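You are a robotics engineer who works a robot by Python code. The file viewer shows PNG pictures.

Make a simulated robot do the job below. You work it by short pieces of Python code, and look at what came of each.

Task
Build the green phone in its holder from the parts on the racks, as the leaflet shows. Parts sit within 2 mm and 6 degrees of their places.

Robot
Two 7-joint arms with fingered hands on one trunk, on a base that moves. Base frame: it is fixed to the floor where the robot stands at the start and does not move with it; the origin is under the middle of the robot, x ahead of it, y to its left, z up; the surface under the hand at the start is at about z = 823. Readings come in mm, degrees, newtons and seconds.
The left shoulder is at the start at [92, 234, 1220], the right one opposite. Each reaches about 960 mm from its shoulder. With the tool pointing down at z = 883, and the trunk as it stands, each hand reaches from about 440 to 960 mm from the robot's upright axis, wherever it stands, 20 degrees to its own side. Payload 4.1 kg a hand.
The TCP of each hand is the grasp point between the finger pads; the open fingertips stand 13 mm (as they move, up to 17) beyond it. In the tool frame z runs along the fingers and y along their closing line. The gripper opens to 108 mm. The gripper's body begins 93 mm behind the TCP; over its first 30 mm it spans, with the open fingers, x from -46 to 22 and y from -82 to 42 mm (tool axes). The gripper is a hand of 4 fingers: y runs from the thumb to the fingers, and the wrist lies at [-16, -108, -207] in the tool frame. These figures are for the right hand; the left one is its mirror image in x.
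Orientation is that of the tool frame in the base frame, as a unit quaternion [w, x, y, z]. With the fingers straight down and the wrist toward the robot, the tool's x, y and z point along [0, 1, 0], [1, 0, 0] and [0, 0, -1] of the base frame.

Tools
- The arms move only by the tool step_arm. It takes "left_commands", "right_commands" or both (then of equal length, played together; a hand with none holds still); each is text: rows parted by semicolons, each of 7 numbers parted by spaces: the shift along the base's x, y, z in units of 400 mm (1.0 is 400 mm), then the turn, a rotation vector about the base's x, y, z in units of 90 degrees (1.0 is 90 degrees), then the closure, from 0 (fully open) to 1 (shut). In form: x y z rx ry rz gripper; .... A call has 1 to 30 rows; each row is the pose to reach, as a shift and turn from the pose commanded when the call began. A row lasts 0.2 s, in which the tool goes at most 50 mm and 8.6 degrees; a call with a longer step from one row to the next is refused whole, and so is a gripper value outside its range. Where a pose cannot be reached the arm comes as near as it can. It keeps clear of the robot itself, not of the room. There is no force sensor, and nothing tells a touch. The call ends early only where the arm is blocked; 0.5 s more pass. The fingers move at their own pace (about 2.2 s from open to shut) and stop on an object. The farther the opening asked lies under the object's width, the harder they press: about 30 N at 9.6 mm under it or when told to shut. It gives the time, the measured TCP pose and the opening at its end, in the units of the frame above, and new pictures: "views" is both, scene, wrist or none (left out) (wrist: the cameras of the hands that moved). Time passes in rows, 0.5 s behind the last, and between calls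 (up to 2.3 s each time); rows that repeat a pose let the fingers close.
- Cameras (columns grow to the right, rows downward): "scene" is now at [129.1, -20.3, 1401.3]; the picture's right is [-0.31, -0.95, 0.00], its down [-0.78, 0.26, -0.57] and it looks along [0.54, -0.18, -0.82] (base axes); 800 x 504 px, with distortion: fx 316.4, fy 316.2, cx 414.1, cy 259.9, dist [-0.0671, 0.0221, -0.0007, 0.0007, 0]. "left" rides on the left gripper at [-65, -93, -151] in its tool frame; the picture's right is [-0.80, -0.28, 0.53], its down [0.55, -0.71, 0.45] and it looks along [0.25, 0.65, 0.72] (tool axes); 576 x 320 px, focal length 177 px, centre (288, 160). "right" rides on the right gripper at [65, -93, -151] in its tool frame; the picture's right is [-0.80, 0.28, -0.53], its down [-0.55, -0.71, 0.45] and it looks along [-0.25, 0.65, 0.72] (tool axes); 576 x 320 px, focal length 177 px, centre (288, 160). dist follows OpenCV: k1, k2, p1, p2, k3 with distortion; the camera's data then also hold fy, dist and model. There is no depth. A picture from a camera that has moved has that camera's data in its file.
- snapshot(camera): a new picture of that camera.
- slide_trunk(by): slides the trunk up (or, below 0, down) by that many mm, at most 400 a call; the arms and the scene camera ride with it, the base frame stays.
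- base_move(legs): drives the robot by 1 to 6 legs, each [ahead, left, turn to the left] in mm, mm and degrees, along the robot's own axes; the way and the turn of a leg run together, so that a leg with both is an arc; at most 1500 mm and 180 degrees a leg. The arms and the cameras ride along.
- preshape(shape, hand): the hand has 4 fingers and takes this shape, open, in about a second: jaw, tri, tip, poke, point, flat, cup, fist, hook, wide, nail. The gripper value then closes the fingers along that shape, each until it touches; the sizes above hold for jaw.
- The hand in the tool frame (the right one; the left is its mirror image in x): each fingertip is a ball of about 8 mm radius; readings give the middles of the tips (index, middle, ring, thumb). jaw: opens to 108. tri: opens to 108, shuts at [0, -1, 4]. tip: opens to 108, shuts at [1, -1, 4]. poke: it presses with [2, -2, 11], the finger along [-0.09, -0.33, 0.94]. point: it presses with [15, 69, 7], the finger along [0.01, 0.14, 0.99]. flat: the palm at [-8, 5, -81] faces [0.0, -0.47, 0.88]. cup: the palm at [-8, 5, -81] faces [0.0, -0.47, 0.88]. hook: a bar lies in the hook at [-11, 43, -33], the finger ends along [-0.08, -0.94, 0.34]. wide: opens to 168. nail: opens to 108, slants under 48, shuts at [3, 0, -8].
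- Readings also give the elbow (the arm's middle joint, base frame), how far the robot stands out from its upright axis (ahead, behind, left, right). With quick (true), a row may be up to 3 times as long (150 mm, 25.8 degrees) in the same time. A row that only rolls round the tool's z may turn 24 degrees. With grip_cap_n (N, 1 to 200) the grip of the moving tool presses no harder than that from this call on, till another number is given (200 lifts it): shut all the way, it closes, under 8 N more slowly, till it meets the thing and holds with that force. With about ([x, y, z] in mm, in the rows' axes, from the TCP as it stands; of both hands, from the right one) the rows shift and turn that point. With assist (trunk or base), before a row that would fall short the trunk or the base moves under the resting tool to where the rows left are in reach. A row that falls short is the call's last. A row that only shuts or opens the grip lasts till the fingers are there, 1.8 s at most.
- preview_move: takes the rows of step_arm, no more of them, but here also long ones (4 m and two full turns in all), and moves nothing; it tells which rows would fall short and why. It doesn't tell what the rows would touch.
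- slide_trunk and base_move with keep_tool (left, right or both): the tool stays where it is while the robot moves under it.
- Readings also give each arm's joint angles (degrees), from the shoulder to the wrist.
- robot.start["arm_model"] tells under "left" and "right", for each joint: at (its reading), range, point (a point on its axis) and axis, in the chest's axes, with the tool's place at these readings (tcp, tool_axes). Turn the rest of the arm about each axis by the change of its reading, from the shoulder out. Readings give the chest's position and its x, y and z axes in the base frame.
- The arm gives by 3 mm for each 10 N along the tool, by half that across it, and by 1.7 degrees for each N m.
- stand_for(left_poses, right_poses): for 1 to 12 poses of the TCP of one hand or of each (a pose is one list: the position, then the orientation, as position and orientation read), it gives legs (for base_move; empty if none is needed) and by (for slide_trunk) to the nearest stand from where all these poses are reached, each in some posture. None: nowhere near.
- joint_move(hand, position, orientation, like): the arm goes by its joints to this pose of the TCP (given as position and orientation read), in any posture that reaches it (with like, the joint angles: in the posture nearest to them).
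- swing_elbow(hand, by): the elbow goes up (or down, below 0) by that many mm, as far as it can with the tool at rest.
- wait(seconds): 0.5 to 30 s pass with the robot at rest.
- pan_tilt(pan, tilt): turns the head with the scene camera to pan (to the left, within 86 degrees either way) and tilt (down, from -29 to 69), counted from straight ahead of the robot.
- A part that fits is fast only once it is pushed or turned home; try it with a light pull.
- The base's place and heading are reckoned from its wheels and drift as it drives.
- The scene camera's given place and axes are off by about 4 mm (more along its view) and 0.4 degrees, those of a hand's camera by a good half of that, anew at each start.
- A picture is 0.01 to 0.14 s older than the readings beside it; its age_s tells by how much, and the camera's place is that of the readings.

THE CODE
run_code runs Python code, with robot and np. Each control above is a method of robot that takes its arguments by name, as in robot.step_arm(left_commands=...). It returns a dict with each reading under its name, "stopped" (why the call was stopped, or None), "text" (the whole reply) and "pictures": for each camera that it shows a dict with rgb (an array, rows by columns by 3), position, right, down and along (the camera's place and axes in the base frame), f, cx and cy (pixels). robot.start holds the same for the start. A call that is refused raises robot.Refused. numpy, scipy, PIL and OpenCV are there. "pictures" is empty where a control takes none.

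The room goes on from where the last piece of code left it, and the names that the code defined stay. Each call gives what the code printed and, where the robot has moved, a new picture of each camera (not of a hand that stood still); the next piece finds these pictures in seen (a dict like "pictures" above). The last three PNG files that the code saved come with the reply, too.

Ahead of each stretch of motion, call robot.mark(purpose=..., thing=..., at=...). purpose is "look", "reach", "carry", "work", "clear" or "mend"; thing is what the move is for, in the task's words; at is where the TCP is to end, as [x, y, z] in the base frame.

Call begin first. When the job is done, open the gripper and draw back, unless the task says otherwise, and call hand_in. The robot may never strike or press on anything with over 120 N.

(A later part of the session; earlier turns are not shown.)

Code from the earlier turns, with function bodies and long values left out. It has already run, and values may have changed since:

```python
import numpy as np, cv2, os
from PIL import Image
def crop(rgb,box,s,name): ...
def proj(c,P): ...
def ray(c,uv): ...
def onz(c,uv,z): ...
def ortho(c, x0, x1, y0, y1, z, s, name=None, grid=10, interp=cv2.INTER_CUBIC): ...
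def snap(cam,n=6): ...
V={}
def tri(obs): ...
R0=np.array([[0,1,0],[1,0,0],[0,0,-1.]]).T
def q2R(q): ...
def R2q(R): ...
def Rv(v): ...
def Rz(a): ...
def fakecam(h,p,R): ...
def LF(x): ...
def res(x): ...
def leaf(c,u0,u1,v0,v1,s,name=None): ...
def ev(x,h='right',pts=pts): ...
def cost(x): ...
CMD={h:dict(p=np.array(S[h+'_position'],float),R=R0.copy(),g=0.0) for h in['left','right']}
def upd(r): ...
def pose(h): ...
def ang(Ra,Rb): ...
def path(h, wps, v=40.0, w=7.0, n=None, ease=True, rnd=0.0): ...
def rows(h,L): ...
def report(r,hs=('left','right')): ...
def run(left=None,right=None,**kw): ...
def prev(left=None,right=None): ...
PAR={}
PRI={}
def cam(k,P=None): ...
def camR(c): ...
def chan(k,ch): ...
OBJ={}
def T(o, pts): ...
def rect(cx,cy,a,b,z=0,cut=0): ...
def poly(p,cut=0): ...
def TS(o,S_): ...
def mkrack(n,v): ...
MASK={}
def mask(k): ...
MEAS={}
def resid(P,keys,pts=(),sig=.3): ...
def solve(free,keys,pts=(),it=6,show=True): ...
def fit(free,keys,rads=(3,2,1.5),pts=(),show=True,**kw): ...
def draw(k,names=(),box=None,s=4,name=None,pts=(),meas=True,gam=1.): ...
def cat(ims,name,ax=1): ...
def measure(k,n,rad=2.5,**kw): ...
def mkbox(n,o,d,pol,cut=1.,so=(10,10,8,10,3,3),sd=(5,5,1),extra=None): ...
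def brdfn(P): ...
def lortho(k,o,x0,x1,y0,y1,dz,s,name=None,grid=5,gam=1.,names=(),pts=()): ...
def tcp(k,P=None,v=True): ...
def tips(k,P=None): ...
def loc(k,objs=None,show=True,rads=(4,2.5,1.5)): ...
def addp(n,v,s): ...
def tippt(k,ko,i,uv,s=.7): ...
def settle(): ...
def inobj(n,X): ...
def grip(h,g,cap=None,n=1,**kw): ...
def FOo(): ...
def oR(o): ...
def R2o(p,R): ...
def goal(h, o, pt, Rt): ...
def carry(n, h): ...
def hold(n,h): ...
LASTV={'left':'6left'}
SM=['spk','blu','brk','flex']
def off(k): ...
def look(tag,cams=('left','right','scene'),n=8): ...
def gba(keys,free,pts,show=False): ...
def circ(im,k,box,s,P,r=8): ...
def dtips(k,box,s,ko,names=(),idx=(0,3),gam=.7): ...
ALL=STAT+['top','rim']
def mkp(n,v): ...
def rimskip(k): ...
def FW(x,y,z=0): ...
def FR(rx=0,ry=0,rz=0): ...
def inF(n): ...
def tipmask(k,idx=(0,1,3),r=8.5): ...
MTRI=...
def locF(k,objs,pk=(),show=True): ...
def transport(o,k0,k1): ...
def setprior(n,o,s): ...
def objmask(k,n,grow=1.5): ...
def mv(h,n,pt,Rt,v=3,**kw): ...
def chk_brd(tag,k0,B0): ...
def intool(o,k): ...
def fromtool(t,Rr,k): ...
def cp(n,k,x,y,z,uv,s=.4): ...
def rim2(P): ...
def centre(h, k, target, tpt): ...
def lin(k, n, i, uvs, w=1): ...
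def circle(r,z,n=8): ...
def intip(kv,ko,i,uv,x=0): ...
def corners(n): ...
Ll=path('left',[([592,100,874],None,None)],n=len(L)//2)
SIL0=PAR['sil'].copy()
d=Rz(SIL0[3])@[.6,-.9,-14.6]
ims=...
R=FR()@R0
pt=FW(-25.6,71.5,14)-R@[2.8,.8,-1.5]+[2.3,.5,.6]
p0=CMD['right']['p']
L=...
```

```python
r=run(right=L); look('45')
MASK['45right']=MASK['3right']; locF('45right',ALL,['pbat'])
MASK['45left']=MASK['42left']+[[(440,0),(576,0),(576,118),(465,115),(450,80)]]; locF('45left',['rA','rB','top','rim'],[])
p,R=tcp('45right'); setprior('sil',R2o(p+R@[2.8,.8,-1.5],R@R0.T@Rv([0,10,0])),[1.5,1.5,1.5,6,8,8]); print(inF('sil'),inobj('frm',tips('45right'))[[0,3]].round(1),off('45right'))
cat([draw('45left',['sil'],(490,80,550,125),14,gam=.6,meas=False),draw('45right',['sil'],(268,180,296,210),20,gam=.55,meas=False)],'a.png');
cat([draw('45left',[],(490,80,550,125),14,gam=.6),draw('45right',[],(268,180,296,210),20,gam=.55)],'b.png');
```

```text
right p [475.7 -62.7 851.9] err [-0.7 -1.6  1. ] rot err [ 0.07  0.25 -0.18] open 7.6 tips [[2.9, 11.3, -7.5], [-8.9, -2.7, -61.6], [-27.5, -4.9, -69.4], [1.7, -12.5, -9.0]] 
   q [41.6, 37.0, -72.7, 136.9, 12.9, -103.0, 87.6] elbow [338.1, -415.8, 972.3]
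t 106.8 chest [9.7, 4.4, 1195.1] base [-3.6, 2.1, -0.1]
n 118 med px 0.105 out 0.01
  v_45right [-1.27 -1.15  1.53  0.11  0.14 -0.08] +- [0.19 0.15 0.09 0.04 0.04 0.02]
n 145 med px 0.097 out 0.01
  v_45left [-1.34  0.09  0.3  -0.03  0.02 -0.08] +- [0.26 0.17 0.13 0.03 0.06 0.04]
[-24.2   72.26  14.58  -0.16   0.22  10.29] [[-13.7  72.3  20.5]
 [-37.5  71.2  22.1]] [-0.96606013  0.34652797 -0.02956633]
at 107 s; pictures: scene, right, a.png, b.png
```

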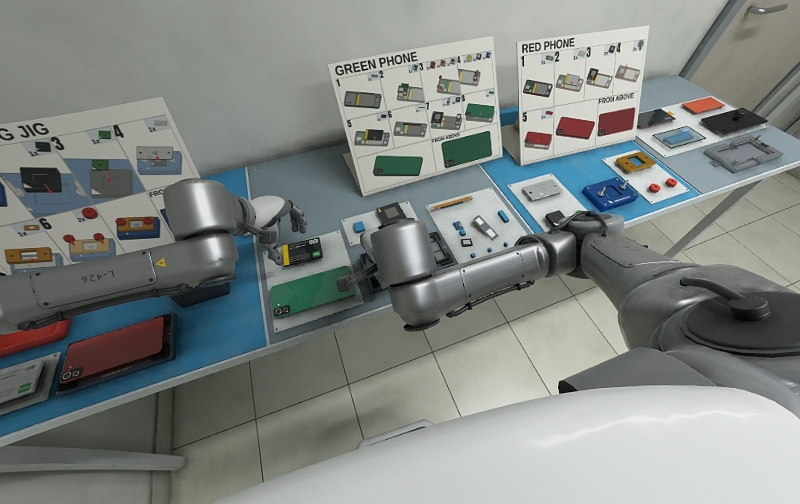

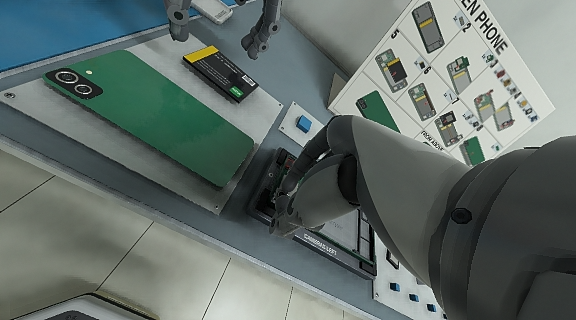

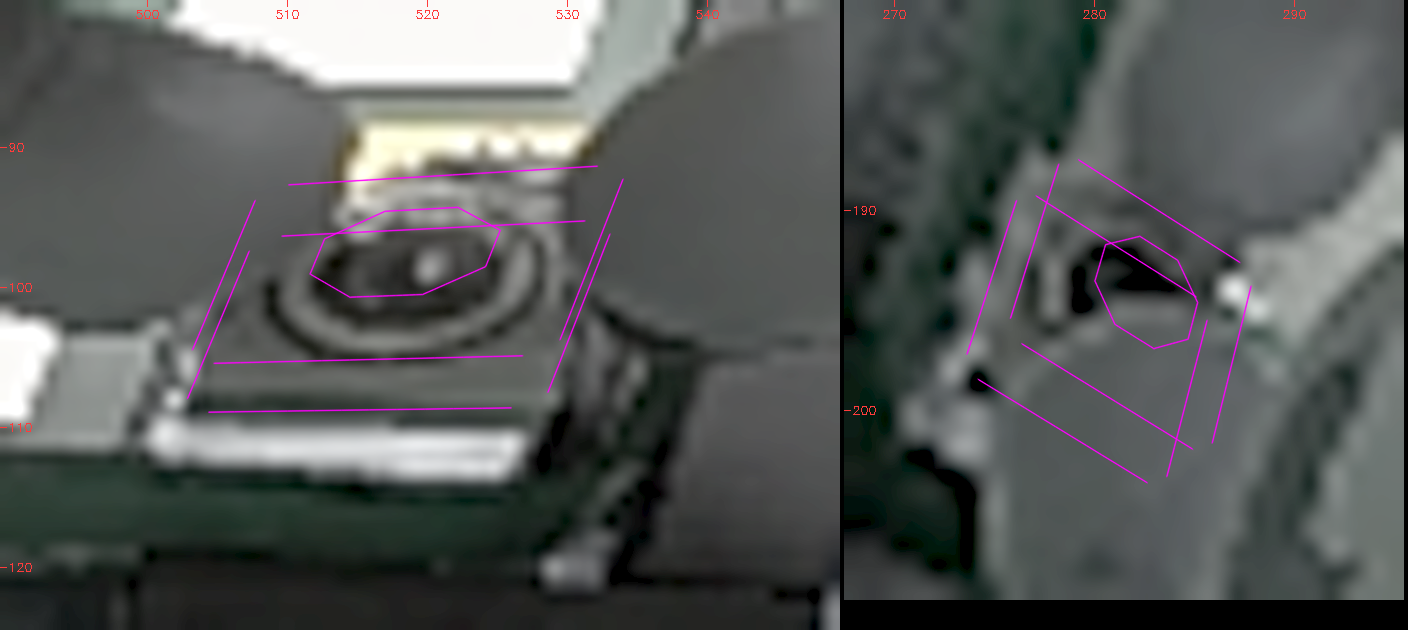

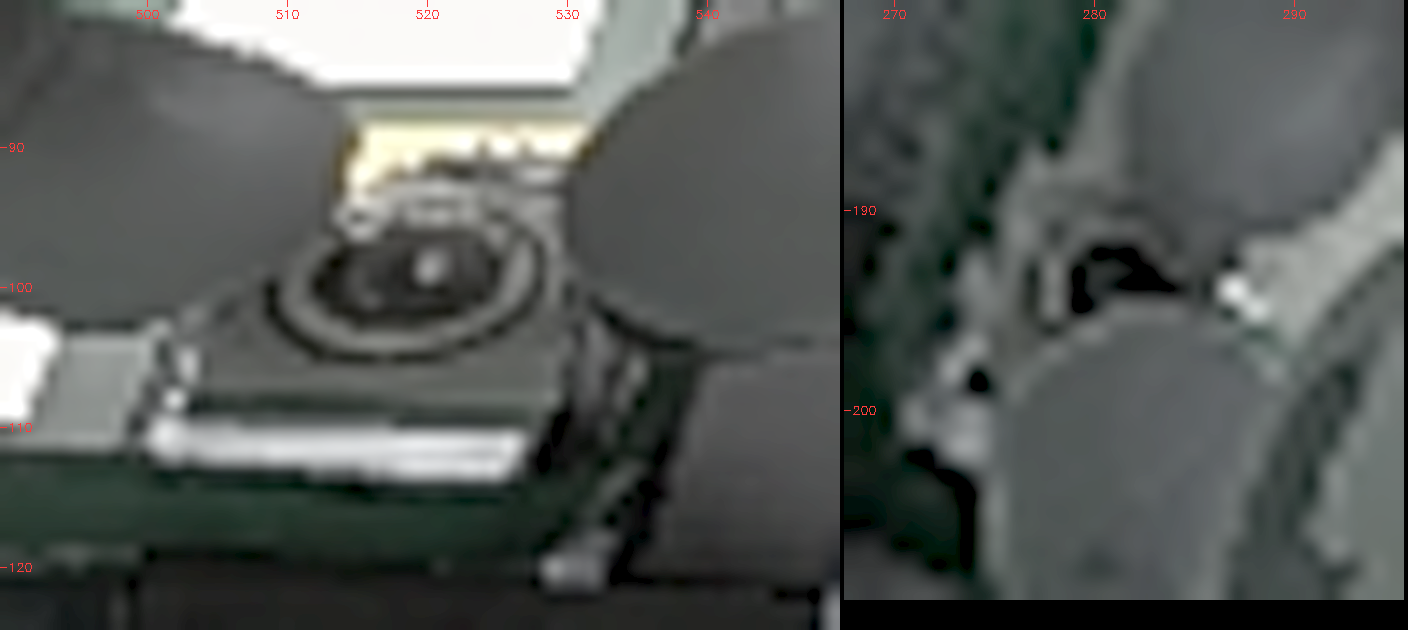

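```python
PAR['sild']=np.array([12.9,12.9,4.2])
def lens(n,k,uv,s=.3): return (k,(lambda P:T(P[n],[0,0,P[n+'x'][1]])),np.array(uv,float),s)
P_=[lens('sil','45left',(518.6,99.3)),lens('sil','45right',(281.8,194.4),.5),cp('sil','45left',-1,1,0,(529.7,106.3),.6),cp('sil','45left',-1,1,1,(527.8,110.3),.7),cp('sil','45left',1,1,0,(503.3,106),.8)]
for it in range(3):
    MEAS['45left','sil']=np.array(lin('45left','sil',1,[(507,106.2),(525,106.4)])+lin('45left','sil',5,[(506,109.7),(525,110.2)]))
    solve(['sil'],[('45left','sil')],P_,show=it==2)
print(inF('sil'),intool(PAR['sil'],'45right')[0].round(1)); print(corners('sil'))
cat([draw('45left',['sil'],(495,85,540,120),16,gam=.6),draw('45right',['sil'],(268,182,294,208),20,gam=.55,meas=False)],'a.png');
```

```text
n 14 med px 0.036 out 0.0
  sil [475.72 -57.42 851.56   3.99   2.84   4.99] +- [0.16 0.49 0.58 2.53 3.05 3.35]
[-24.54  72.79  13.81   0.65   2.84   4.99] [ 3.3  0.5 -0.7]
[[-31.3  66.5   9.9]
 [-31.4  79.4  10.5]
 [-18.4  66.6   8.7]
 [-18.5  79.5   9.4]]
at 107 s; pictures: a.png
```

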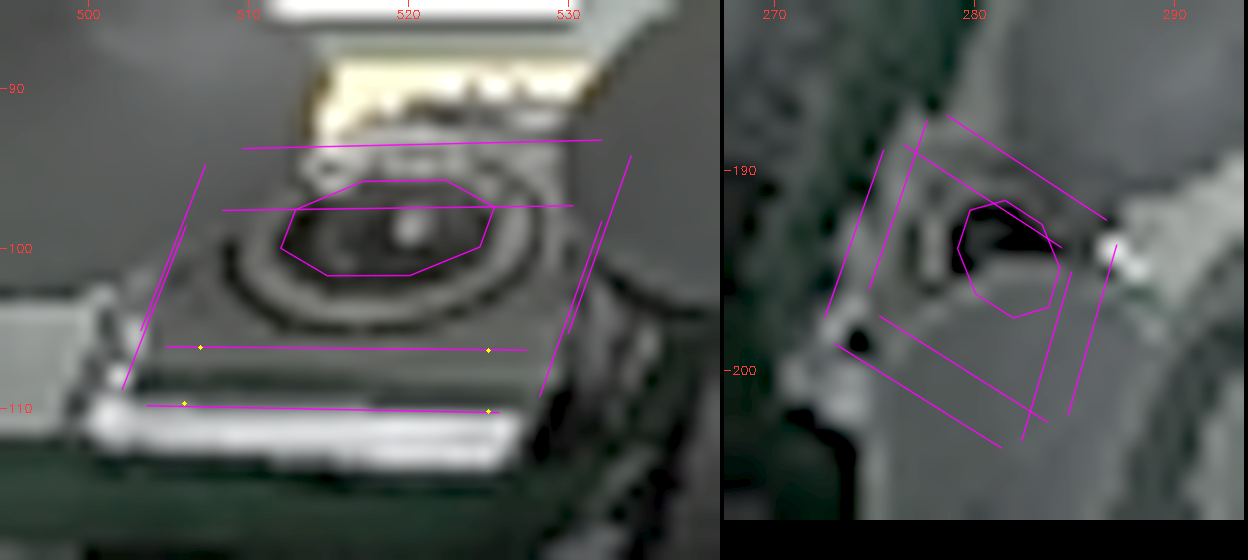

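```python
LASTV['right']='45right'; S45=PAR['sil'].copy(); RT=FR()@Rv([1.5,9,0])
ctr=np.array([-25.6,71.2,3.3])+(FR().T@RT)@[0,0,4.2]
pg,Rg=goal('right',PAR['sil'],FW(*ctr),RT); p0=CMD['right']['p']; print(pg-p0)
r=run(right=path('right',[(p0+(pg-p0)*[1,1,.3],Rg,None,2),(pg,Rg,None,1.8)],w=4))
look('46',('right','left')); MASK['46right']=MASK['3right']; locF('46right',ALL,['pbat'],show=False); MASK['46left']=MASK['45left']; locF('46left',['rA','rB','top','rim'],[],show=False)
setprior('sil',transport(S45,'45right','46right'),[1,1,1,4,4,4]); print(inF('sil'),inobj('frm',tips('46right'))[[0,3]].round(1),off('46right')); print(corners('sil'))
cat([draw('46left',['sil'],(495,85,540,120),16,gam=.6,meas=False),draw('46right',['sil'],(268,182,294,208),20,gam=.55,meas=False)],'a.png');
```

```text
[-0.37822435 -1.7381405  -6.24591209]
right p [473.3 -64.  845.9] err [-2.7 -1.1  1.3] rot err [ 0.17 -0.07 -0.19] open 8.6 tips [[2.9, 11.3, -7.5], [-8.9, -2.7, -61.6], [-27.5, -4.9, -69.4], [1.7, -12.5, -9.0]] 
   q [42.1, 36.3, -71.0, 135.7, 17.9, -104.4, 87.0] elbow [339.6, -409.5, 972.0]
t 108.3 chest [9.6, 4.3, 1195.2] base [-3.6, 2.1, -0.1]
[-25.67  71.56   7.76   0.01   1.64   8.83] [[-14.4  71.1  13.7]
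 [-38.   70.2  17. ]] [-1.71763425  0.78246482  0.27120752]
[[-32.7  65.2   4.4]
 [-32.7  78.1   4.8]
 [-20.   65.3   2.4]
 [-19.9  78.1   2.8]]
at 108 s; pictures: scene, right, a.png
```

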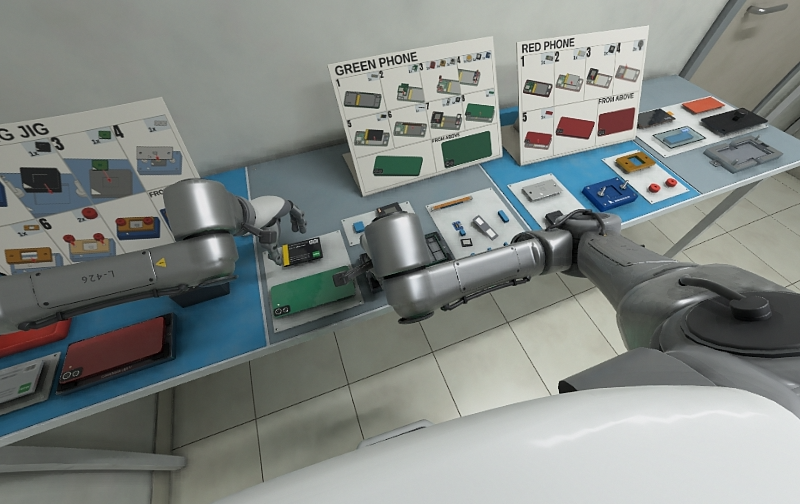

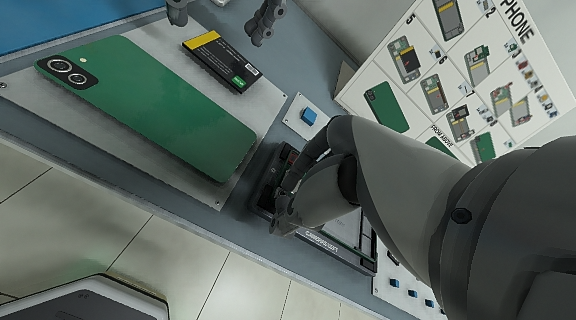

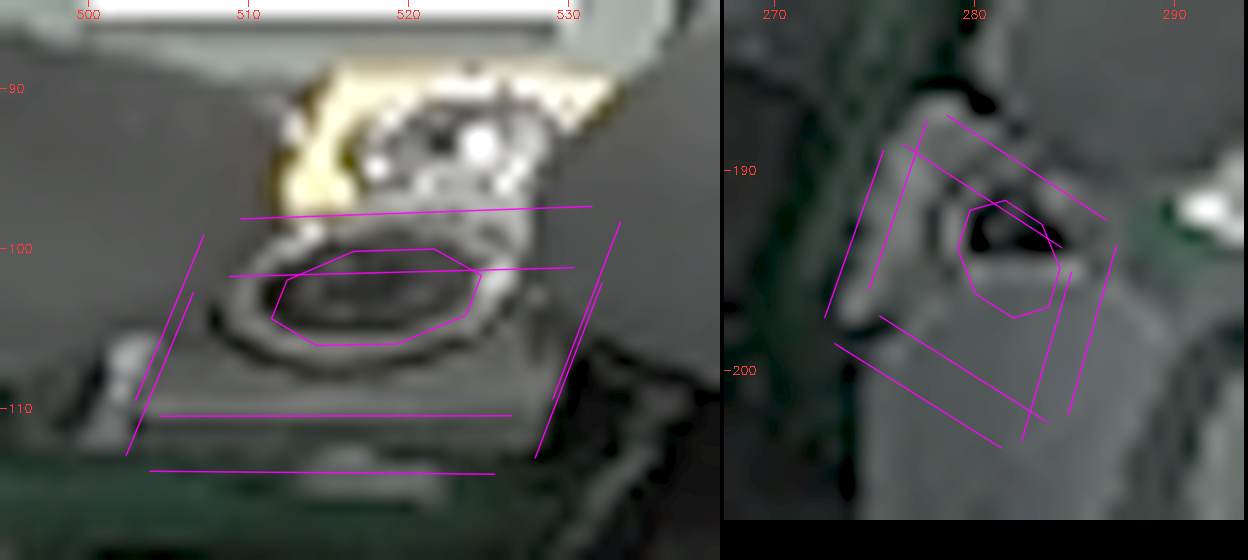

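```python
r=grip('right',1-18/108)
look('47',('right','left')); MASK['47right']=MASK['3right']; locF('47right',ALL,['pbat'],show=False); MASK['47left']=MASK['45left']; locF('47left',['rA','rB','top','rim'],[],show=False)
setprior('sil',np.r_[FW(-25.6,71.4,4.2),PAR['frm'][3],0,0],[1,1,1,4,4,4])
cat([draw('47left',['sil','gold'],(495,82,540,120),16,gam=.6,meas=False),draw('47right',['sil'],(266,182,294,210),20,gam=.55,meas=False)],'a.png');
```

```text
right p [474.2 -63.3 844.7] err [-1.8 -0.4  0.1] rot err [ 0.17 -0.07 -0.19] open 18.3 tips [[1.9, 16.6, -8.2], [-9.0, -4.1, -53.5], [-27.4, -7.5, -63.5], [0.9, -18.0, -8.7]] 
   q [42.0, 36.3, -71.1, 135.6, 17.8, -104.3, 87.0] elbow [339.6, -409.5, 972.0]
t 109.8 chest [9.7, 4.4, 1195.1] base [-3.6, 2.1, -0.1]
at 110 s; pictures: scene, right, a.png
```

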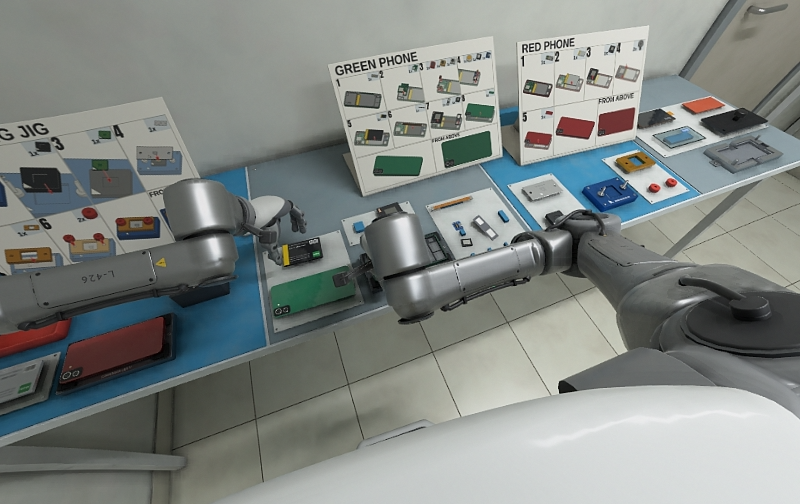

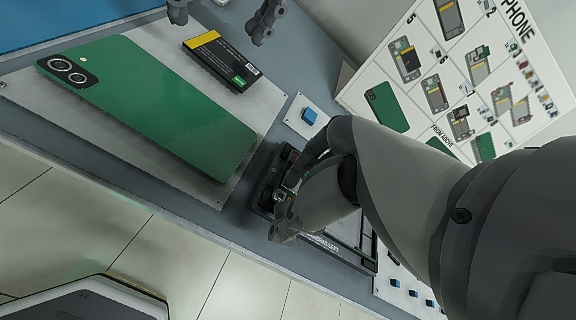

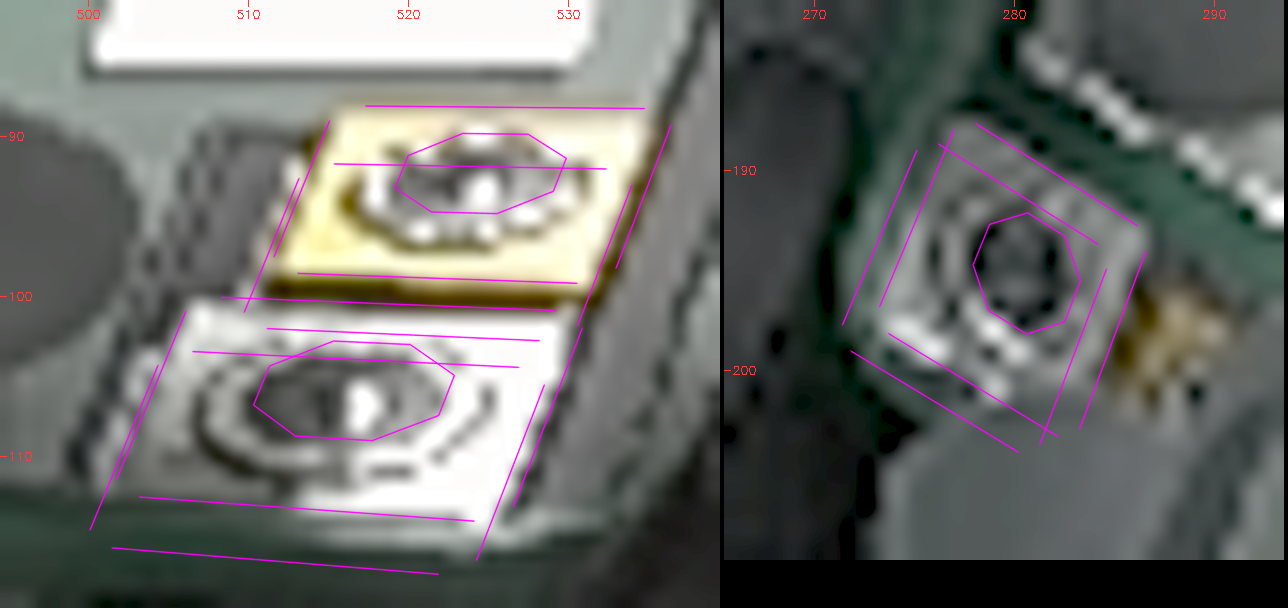

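```python
R=FR()@R0; o=off('47right')
robot.mark(purpose='work',thing='silver and gold cameras (press home)',at=list(FW(-24,69,16)))
r=run(right=path('right',[(FW(-23.6,69.4,34)-o,R,None)],v=12))
r=robot.preshape(shape='poke',hand='right'); upd(r); CMD['right']['g']=0.; report(r,['right'])
look('48',('right','left')); MASK['48right']=[[(255,260),(262,200),(282,170),(305,140),(330,112),(365,114),(470,165),(576,140),(576,320),(425,320),(420,280),(365,212),(325,250),(290,270)]]; locF('48right',ALL,['pbat'],show=False); MASK['48left']=MASK['45left']; locF('48left',['rA','rB','top','rim'],[],show=False)
print(inobj('frm',tips('48right')).round(1),off('48right'))
cat([dtips('48left',(440,20,576,130),6,'48right'),dtips('48right',(250,150,330,260),6,'48right')],'a.png');
```

```text
right p [476.5 -61.9 872.3] err [-2.2 -0.3 -0. ] rot err [-0.    0.16  0.22] open 18.4 tips [[1.5, 16.7, -8.5], [-9.7, -4.4, -50.2], [-27.5, -6.6, -60.2], [0.9, -18.0, -8.7]] 
   q [43.4, 37.2, -71.1, 138.8, 15.6, -105.0, 87.6] elbow [348.9, -410.3, 982.8]
t 111.0 chest [10.0, 3.5, 1197.6] base [-3.6, 2.1, -0.1]
right p [476.3 -61.9 872.3] err [-2.4 -0.3 -0. ] rot err [-0.    0.16  0.22] open 0.0 tips [[1.8, 6.1, 5.2], [-10.4, -3.8, -48.8], [-26.8, -7.1, -53.5], [5.8, -2.0, -41.9]] 
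   q [43.4, 37.2, -71.1, 138.8, 15.6, -105.0, 87.6] elbow [348.9, -410.3, 982.8]
t 112.6 chest [9.9, 3.5, 1197.6] base [-3.6, 2.1, -0.1]
[[-17.9  71.8  28.2]
 [-27.6  59.4  82.2]
 [-30.8  42.9  86.8]
 [-25.9  75.6  75.3]] [-2.26681296  1.40918079 -1.19540995]
at 113 s; pictures: scene, right, a.png
```

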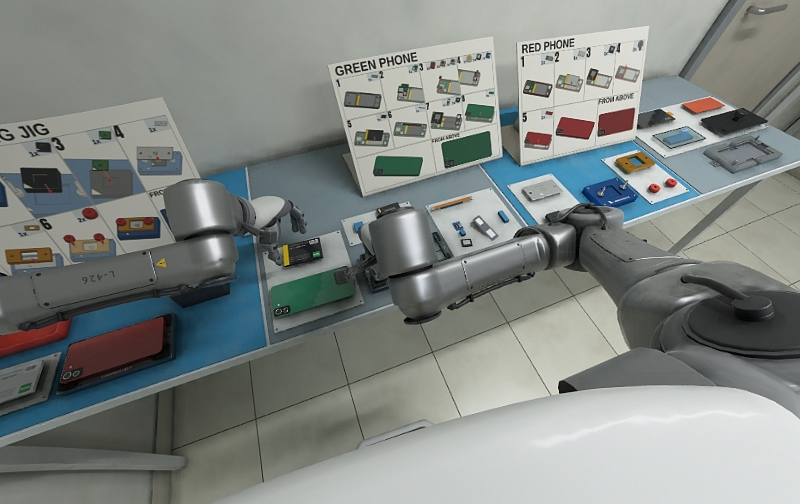

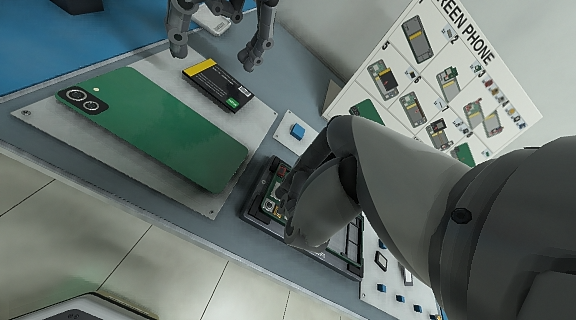

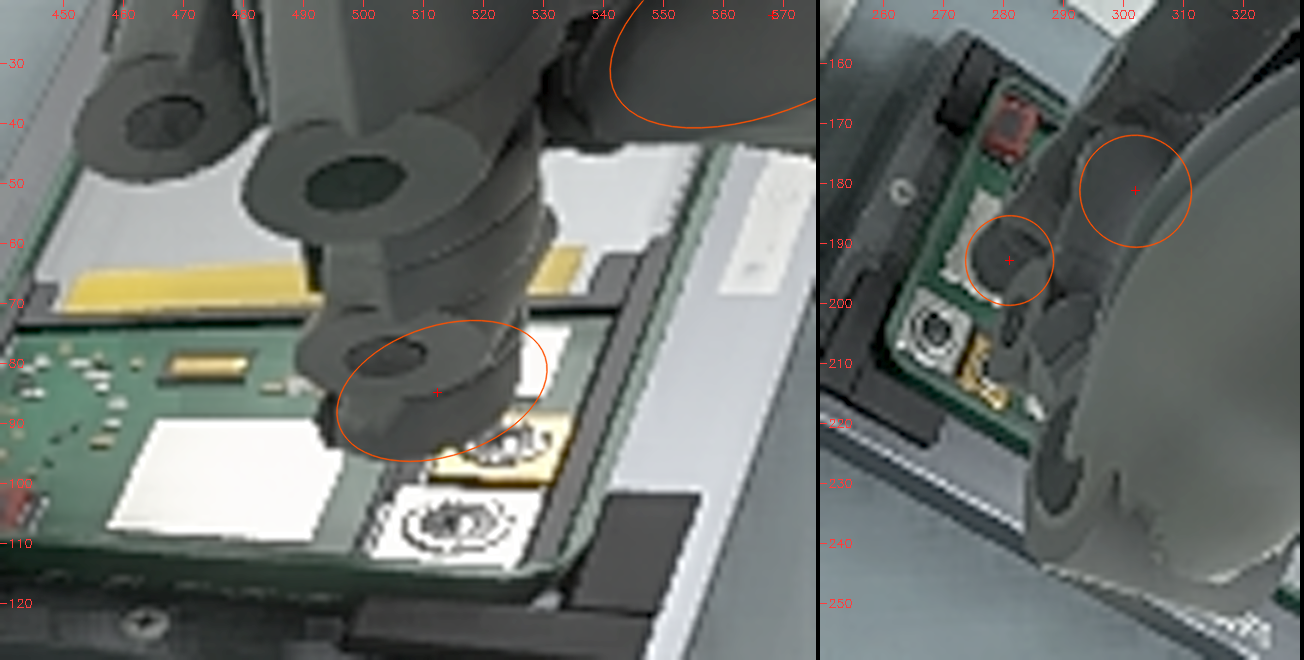

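```python
settle(); report({},['right'])
look('48',('right','left')); locF('48right',ALL,['pbat'],show=False); locF('48left',['rA','rB','top','rim'],[],show=False)
print(inobj('frm',tips('48right')).round(1),off('48right'))
Image.fromarray(dtips('48left',(470,40,550,120),10,'48right')).save('a.png')
```

```text
right p [476.4 -61.8 872.2] err [-2.3 -0.2 -0.1] rot err [-0.    0.16  0.22] open 0.0 tips [[1.1, 1.0, 2.9], [-10.3, -3.9, -51.5], [-27.1, -8.5, -59.0], [6.7, -3.0, -43.6]] 
   q [43.4, 37.2, -71.1, 138.8, 15.6, -105.0, 87.6] elbow [348.9, -410.3, 982.8]
t 113.1 chest [9.9, 3.5, 1197.6] base [-3.6, 2.1, -0.1]
[[-22.8  71.2  30.4]
 [-27.5  59.6  84.8]
 [-32.   42.7  92.2]
 [-26.7  76.6  76.9]] [-2.07771305  1.50638406 -1.29832987]
at 113 s; pictures: scene, a.png
```

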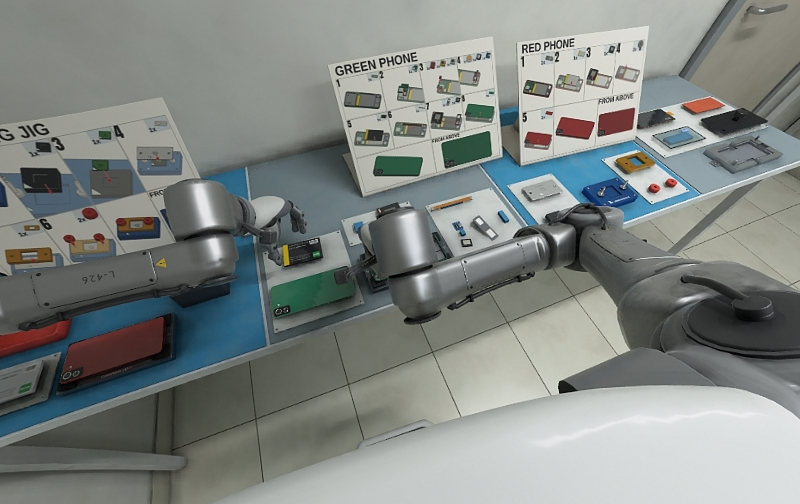

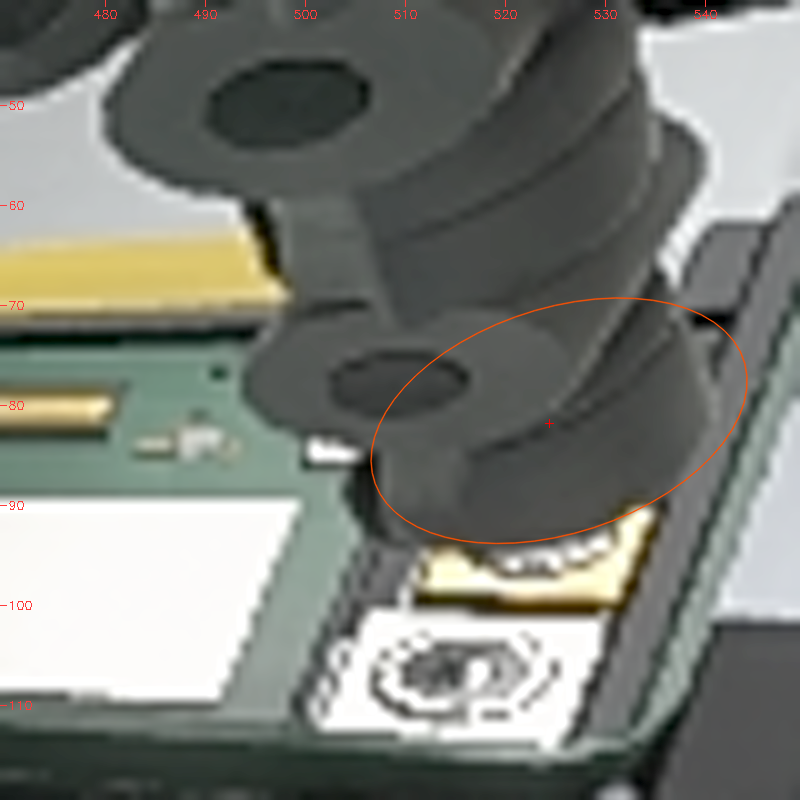

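```python
def tipcmd(h,k,x,y,z,i=0):
    # command that brings tip i's middle to frame point (x,y,z), with the turn of view k
    return V[k]['cmd']+FW(x,y,z)-tips(k)[i]
def rowsto(h,pts,R=None,g=None):
    R=CMD[h]['R'] if R is None else R; g=CMD[h]['g'] if g is None else g
    return [(np.array(p),R,g) for p in pts]
t=lambda x,y,z:tipcmd('right','48right',x,y,z)
r=run(right=rowsto('right',[t(-24.5,71.2,25),t(-26.3,71.2,18),t(-26.3,71.2,14),t(-26.3,71.2,11),t(-26.3,71.2,8),t(-26.3,71.2,8)]))
look('49',('right',),4); MASK['49right']=MASK['48right']; locF('49right',ALL,['pbat'],show=False); print(inobj('frm',tips('49right'))[0].round(1),off('49right'))
r=run(right=rowsto('right',[t(-26.3,71.2,13),t(-26.4,70,18),t(-26.8,64,19.5),t(-27.2,58.5,18),t(-27.2,57.6,14),t(-27.2,57.6,11),t(-27.2,57.6,8),t(-27.2,57.6,8)]))
look('50',('right','left'),4); MASK['50right']=MASK['48right']; locF('50right',ALL,['pbat'],show=False); print(inobj('frm',tips('50right'))[0].round(1),off('50right'))
MASK['50left']=MASK['45left']; locF('50left',['rA','rB','top','rim'],[],show=False)
Image.fromarray(dtips('50left',(480,50,560,125),9,'50right',['sil'],idx=(0,))).save('a.png')
```

```text
right p [475.6 -62.  854.3] err [ 0.4 -0.2  4.3] rot err [ 0.01 -0.32  0.22] open 0.0 tips [[3.3, -2.1, 2.2], [-10.3, -3.9, -51.5], [-27.6, -7.6, -59.7], [6.1, -4.2, -44.2]] 
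   q [41.7, 37.1, -72.8, 137.3, 12.5, -103.0, 87.5] elbow [341.0, -415.2, 971.9]
t 114.5 chest [7.9, 3.5, 1196.2] base [-3.6, 2.1, -0.1]
[-28.   73.2  14.3] [-0.70610603  1.37663822  4.26186689]
right p [475.2 -74.7 855.5] err [0.1 0.7 5.5] rot err [ 0.17 -0.32  0.3 ] open 0.0 tips [[2.1, -0.9, 2.9], [-10.3, -3.9, -51.5], [-27.6, -7.6, -59.7], [6.1, -4.2, -44.2]] 
   q [40.9, 39.6, -72.2, 138.5, 12.6, -101.5, 87.1] elbow [332.3, -432.0, 978.6]
t 116.6 chest [8.3, 3.2, 1195.7] base [-3.6, 2.1, -0.1]
[-27.6  58.2  13.8] [-0.6177305   1.19126296  4.53049025]
at 117 s; pictures: scene, right, a.png
```

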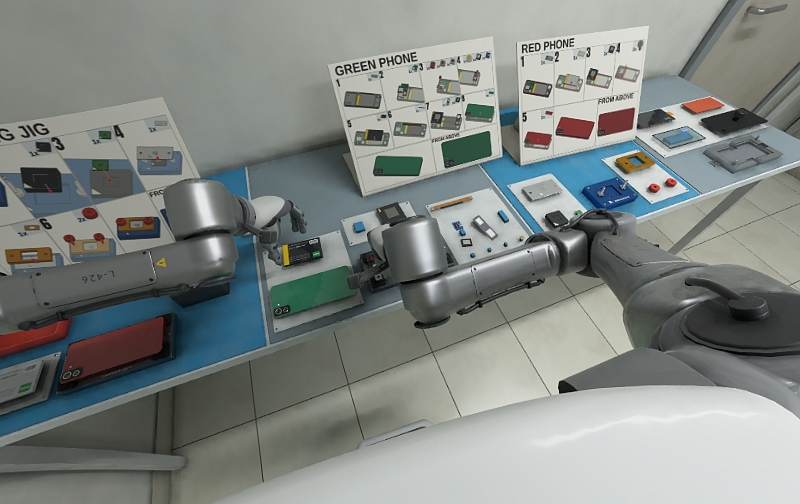

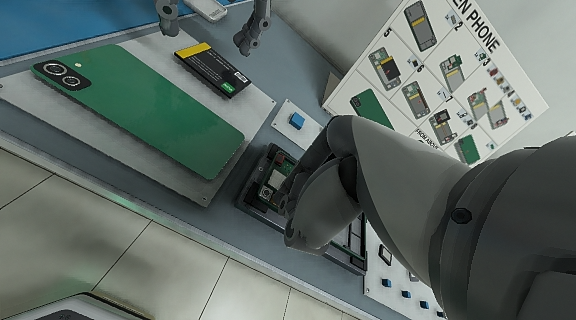

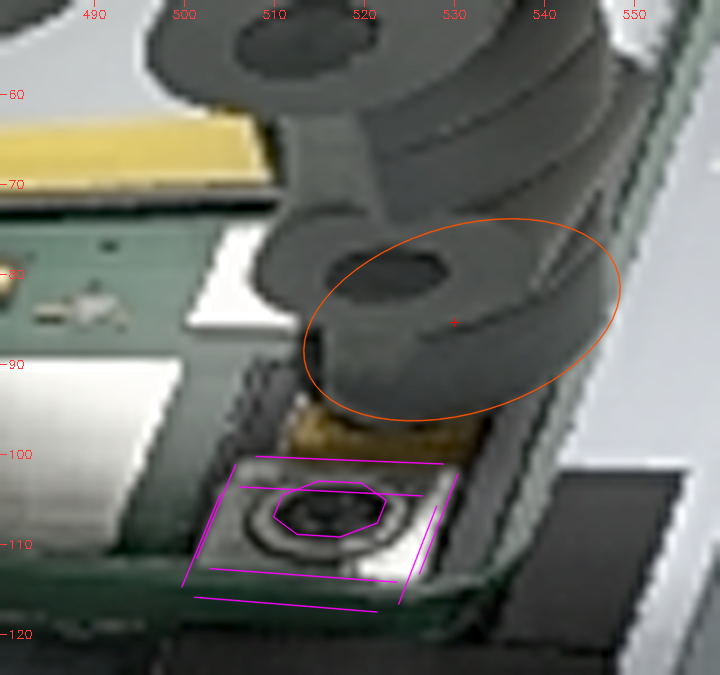

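```python
robot.mark(purpose='work',thing='red part (push into its pocket, press home)',at=list(FW(22,71,14)))
r=run(right=rowsto('right',[t(-27.2,57.6,13),t(-25,57.6,19),t(-12,57.5,22),t(6,57.3,22),t(19,57,19),t(22.3,57,15),t(22.3,58,12.8),t(22.3,60.5,12.4),t(22.3,62.5,12.4),t(22.3,64.3,12.4),t(22.3,65.8,12.4)]))
look('51',('right','left'),8); MASK['51right']=MASK['48right']; locF('51right',ALL,['pbat'],show=False); print(inobj('frm',tips('51right'))[0].round(1),off('51right'))
MASK['51left']=MASK['42left']+[[(400,0),(520,0),(470,100),(415,100)]]; locF('51left',['rA','rB','top','rim'],[],show=False)
cat([dtips('51left',(412,70,470,120),12,'51right',['red'],idx=(0,)),draw('51right',['red'],(262,180,292,210),20,gam=.55,meas=False)],'a.png');
```

```text
right p [522.8 -64.5 854.8] err [-1.2 -0.2  0.4] rot err [-0.08  0.08  0.22] open 0.0 tips [[4.2, 0.0, 2.8], [-10.3, -3.9, -51.5], [-27.6, -7.6, -59.7], [6.1, -4.2, -44.2]] 
   q [44.4, 38.3, -69.3, 131.1, 17.5, -97.2, 84.5] elbow [351.9, -418.5, 990.1]
t 119.1 chest [9.5, 3.2, 1194.3] base [-3.6, 2.1, -0.1]
[21.8 68.1 13.2] [-1.48576727  0.73283615 -0.61089074]
at 119 s; pictures: scene, right, a.png
```

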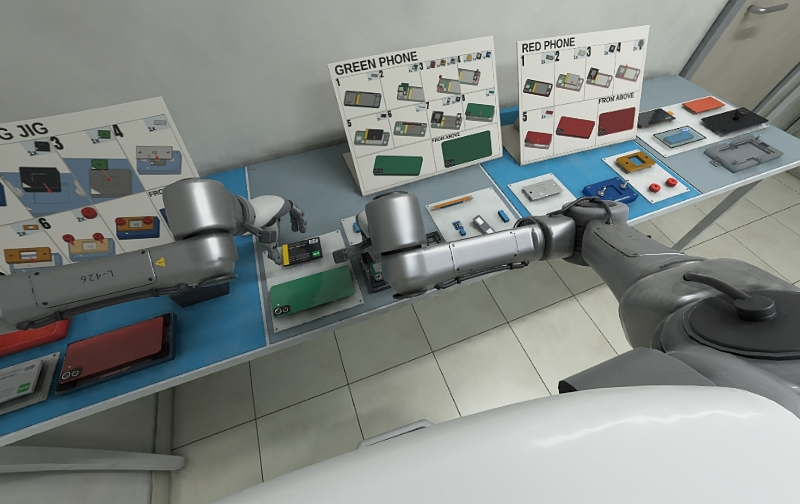

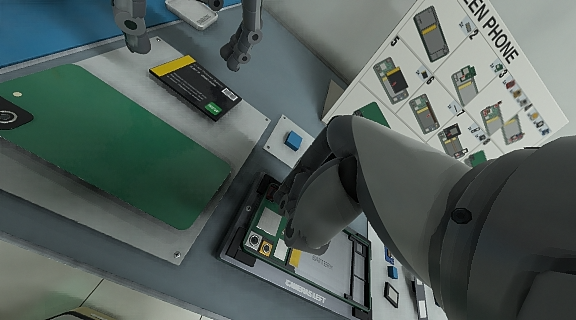

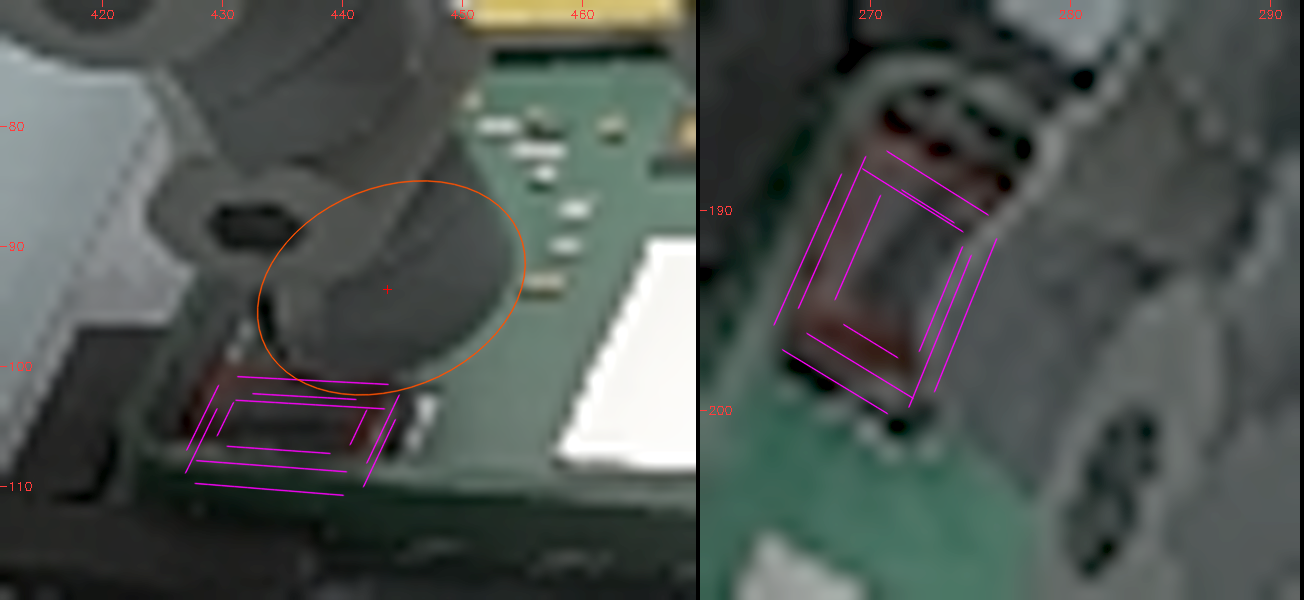

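```python
cat([lortho(k,PAR['frm'],12,40,60,84,3,15,gam=.5) for k in('42left','50left','51left')],'a.png')
cat([lortho(k,PAR['frm'],12,40,60,84,3,15,gam=.5) for k in('33right','50right','51right')],'b.png');
```

```text
at 119 s; pictures: a.png, b.png
```

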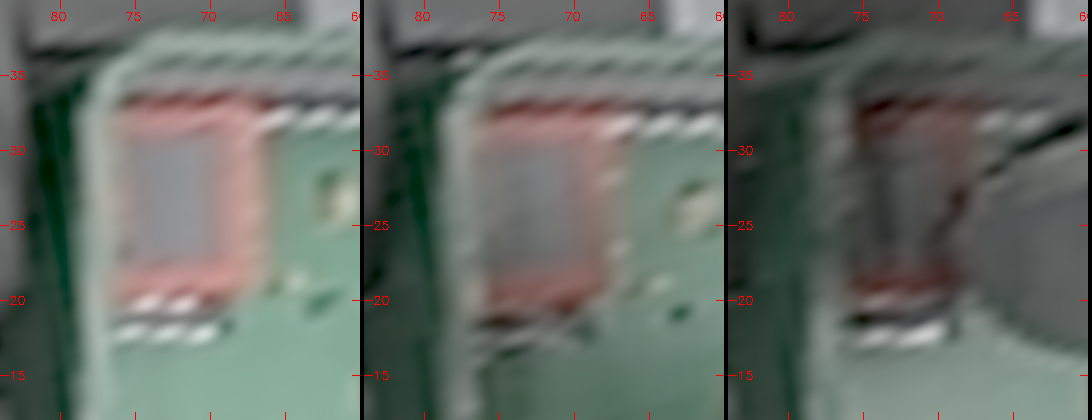

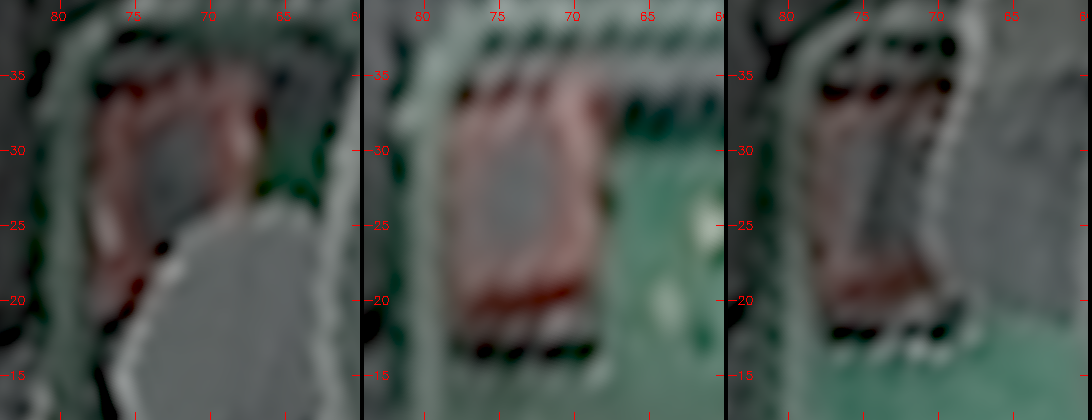

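```python
addp('brdc',[6,41.3,10,3.2,1.6],[1,1,1,1,.7])
bv=['42left','28left','27right','28right','51right','25left']
MASK['28left']=[[(445,0),(576,0),(576,60),(530,95),(445,95)]]
OBJ['shl']=(lambda P:brdfn(P)[16:],[('R',1)]*8)
setprior('brd',np.r_[FW(0,55.15,1.),PAR['frm'][3],0,0],[.5,.5,.5,1,.2,.2])
fit(['brd'],[(k,'shl') for k in bv],rads=(1.5,1.2),chunk=4); print(inF('brd'))
LF=['rA','rB','top','rim2','stripe','shl']
MASK['50left']=MASK['42left']+[[(490,0),(576,0),(576,70),(545,98),(510,98),(495,60)]]
MASK['51left']=MASK['42left']+[[(400,0),(576,0),(576,45),(480,70),(455,75),(455,100),(430,102),(415,80)]]
for k in['42left','50left','51left','50right','51right']: locF(k,LF,[])
cat([lortho(k,PAR['frm'],12,40,60,84,3,15,gam=.5,names=['red']) for k in('42left','50left','51left')],'a.png')
cat([lortho(k,PAR['frm'],12,40,60,84,3,15,gam=.5,names=['red']) for k in('50right','51right')],'b.png');
```

```text
n 134 med px 0.142 out 0.0
  brd [501.57 -73.14 838.56   3.58   0.09   0.13] +- [0.04 0.06 0.08 0.14 0.16 0.17]
[ 0.34 55.59  0.81  0.23  0.09  0.13]
n 225 med px 0.191 out 0.08
  v_42left [-1.59  0.13  0.23 -0.1  -0.05 -0.16] +- [0.2  0.16 0.11 0.02 0.05 0.03]
n 187 med px 0.111 out 0.03
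  v_50left [-1.86 -0.11  0.59  0.03 -0.08 -0.06] +- [0.23 0.16 0.11 0.03 0.05 0.03]
n 177 med px 0.145 out 0.07
  v_51left [-1.53  0.17  0.36 -0.05 -0.03 -0.09] +- [0.22 0.17 0.11 0.03 0.05 0.04]
n 105 med px 0.072 out 0.02
  v_50right [ 0.07 -0.45  0.43  0.08  0.15 -0.09] +- [0.19 0.17 0.12 0.04 0.04 0.03]
n 113 med px 0.104 out 0.01
  v_51right [ 0.05 -0.63  1.82 -0.03  0.07 -0.08] +- [0.19 0.2  0.09 0.05 0.05 0.02]
at 119 s; pictures: a.png, b.png
```

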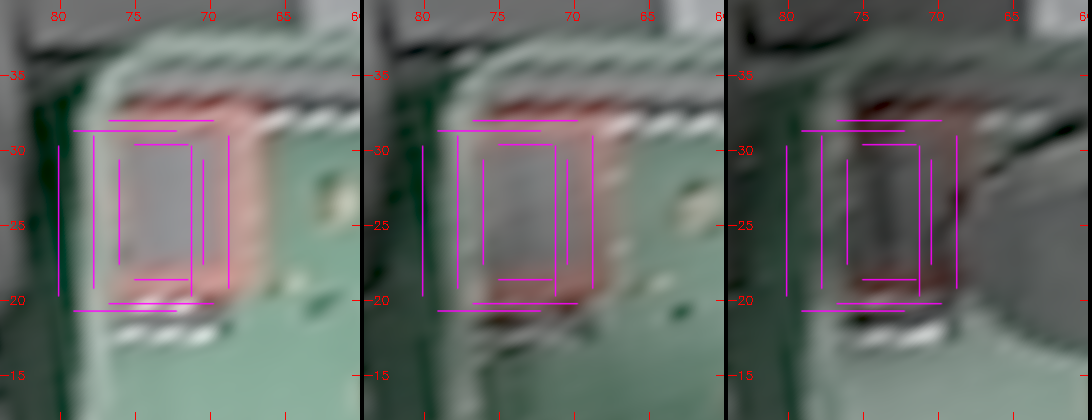

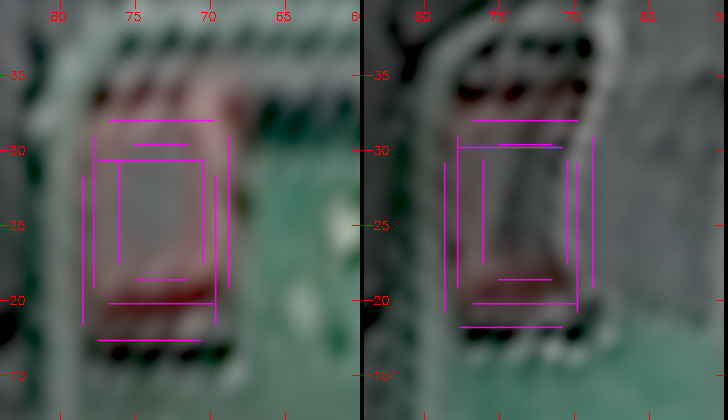

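```python
t=lambda x,y,z:tipcmd('right','51right',x,y,z)
r=run(right=rowsto('right',[t(22.5,68.5,12.6),t(22.5,69,11.8),t(22.5,70.2,11.4),t(22.5,71.4,11.2),t(22.5,72.2,11)]))
look('52',('right','left'),8); MASK['52right']=MASK['48right']; locF('52right',LF,[],show=False); print(inobj('frm',tips('52right'))[0].round(1),off('52right'))
MASK['52left']=MASK['51left']; locF('52left',LF,[],show=False)
cat([lortho(k,PAR['frm'],12,40,60,84,3,15,gam=.5) for k in('51left','52left','52right')],'a.png');
```

```text
right p [521.4 -63.9 853. ] err [-3.1 -3.7  0.8] rot err [-0.08 -0.08  0.06] open 0.0 tips [[2.5, 0.3, 3.3], [-10.3, -3.9, -51.5], [-27.6, -7.6, -59.7], [6.1, -4.2, -44.2]] 
   q [44.6, 37.8, -69.5, 130.8, 17.3, -97.7, 84.6] elbow [355.2, -414.9, 987.0]
t 120.6 chest [8.3, 2.9, 1194.3] base [-3.6, 2.0, -0.1]
[22.5 67.4 11.8] [-1.6251327  -2.37926533  0.64236899]
at 121 s; pictures: scene, a.png
```

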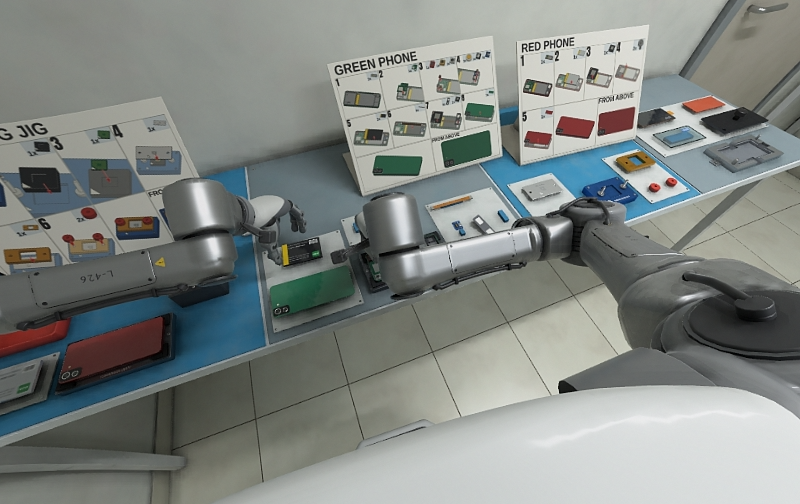

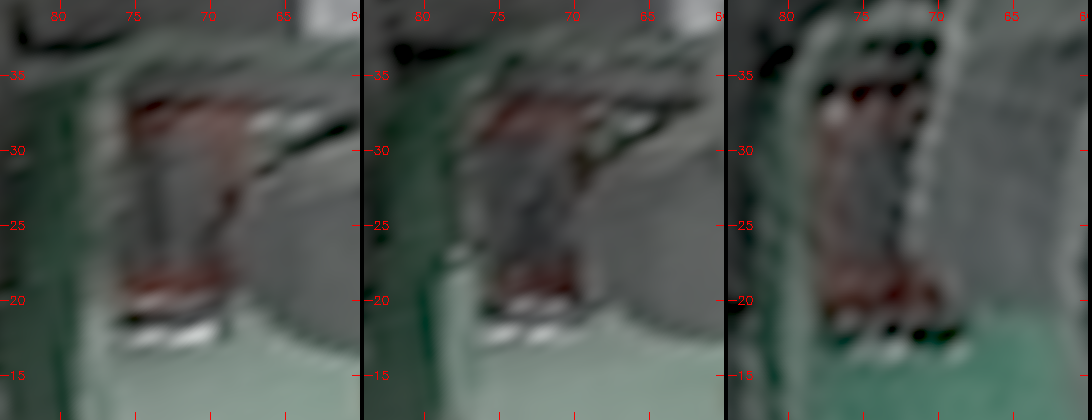

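```python
r=run(right=rowsto('right',[t(22.5,69,13.5),t(22,66,18),t(21,61,21)]))
look('53',('right','left'),8); MASK['53right']=MASK['48right']; locF('53right',LF,[],show=False); print(inobj('frm',tips('53right'))[0].round(1),off('53right'))
MASK['53left']=MASK['51left']; locF('53left',LF,[],show=False)
cat([lortho(k,PAR['frm'],12,40,60,84,3,15,gam=.5) for k in('50left','53left','53right')],'a.png');
cat([draw('53left',['red'],(420,92,452,115),20,gam=.5,meas=False),draw('53left',[],(420,92,452,115),20,gam=.5)],'b.png');
```

```text
right p [521.7 -72.2 861.5] err [-2.  -0.7 -0.7] rot err [0.08 0.08 0.22] open 0.0 tips [[2.3, -1.0, 2.9], [-10.3, -3.9, -51.5], [-27.6, -7.6, -59.7], [6.1, -4.2, -44.2]] 
   q [44.4, 39.4, -68.1, 132.5, 18.5, -97.7, 84.0] elbow [350.2, -423.7, 995.8]
t 121.7 chest [10.2, 4.2, 1193.9] base [-3.6, 2.2, -0.1]
[19.7 59.1 21.1] [-1.87571466  0.76286213 -0.48229149]
at 122 s; pictures: scene, right, a.png, b.png
```

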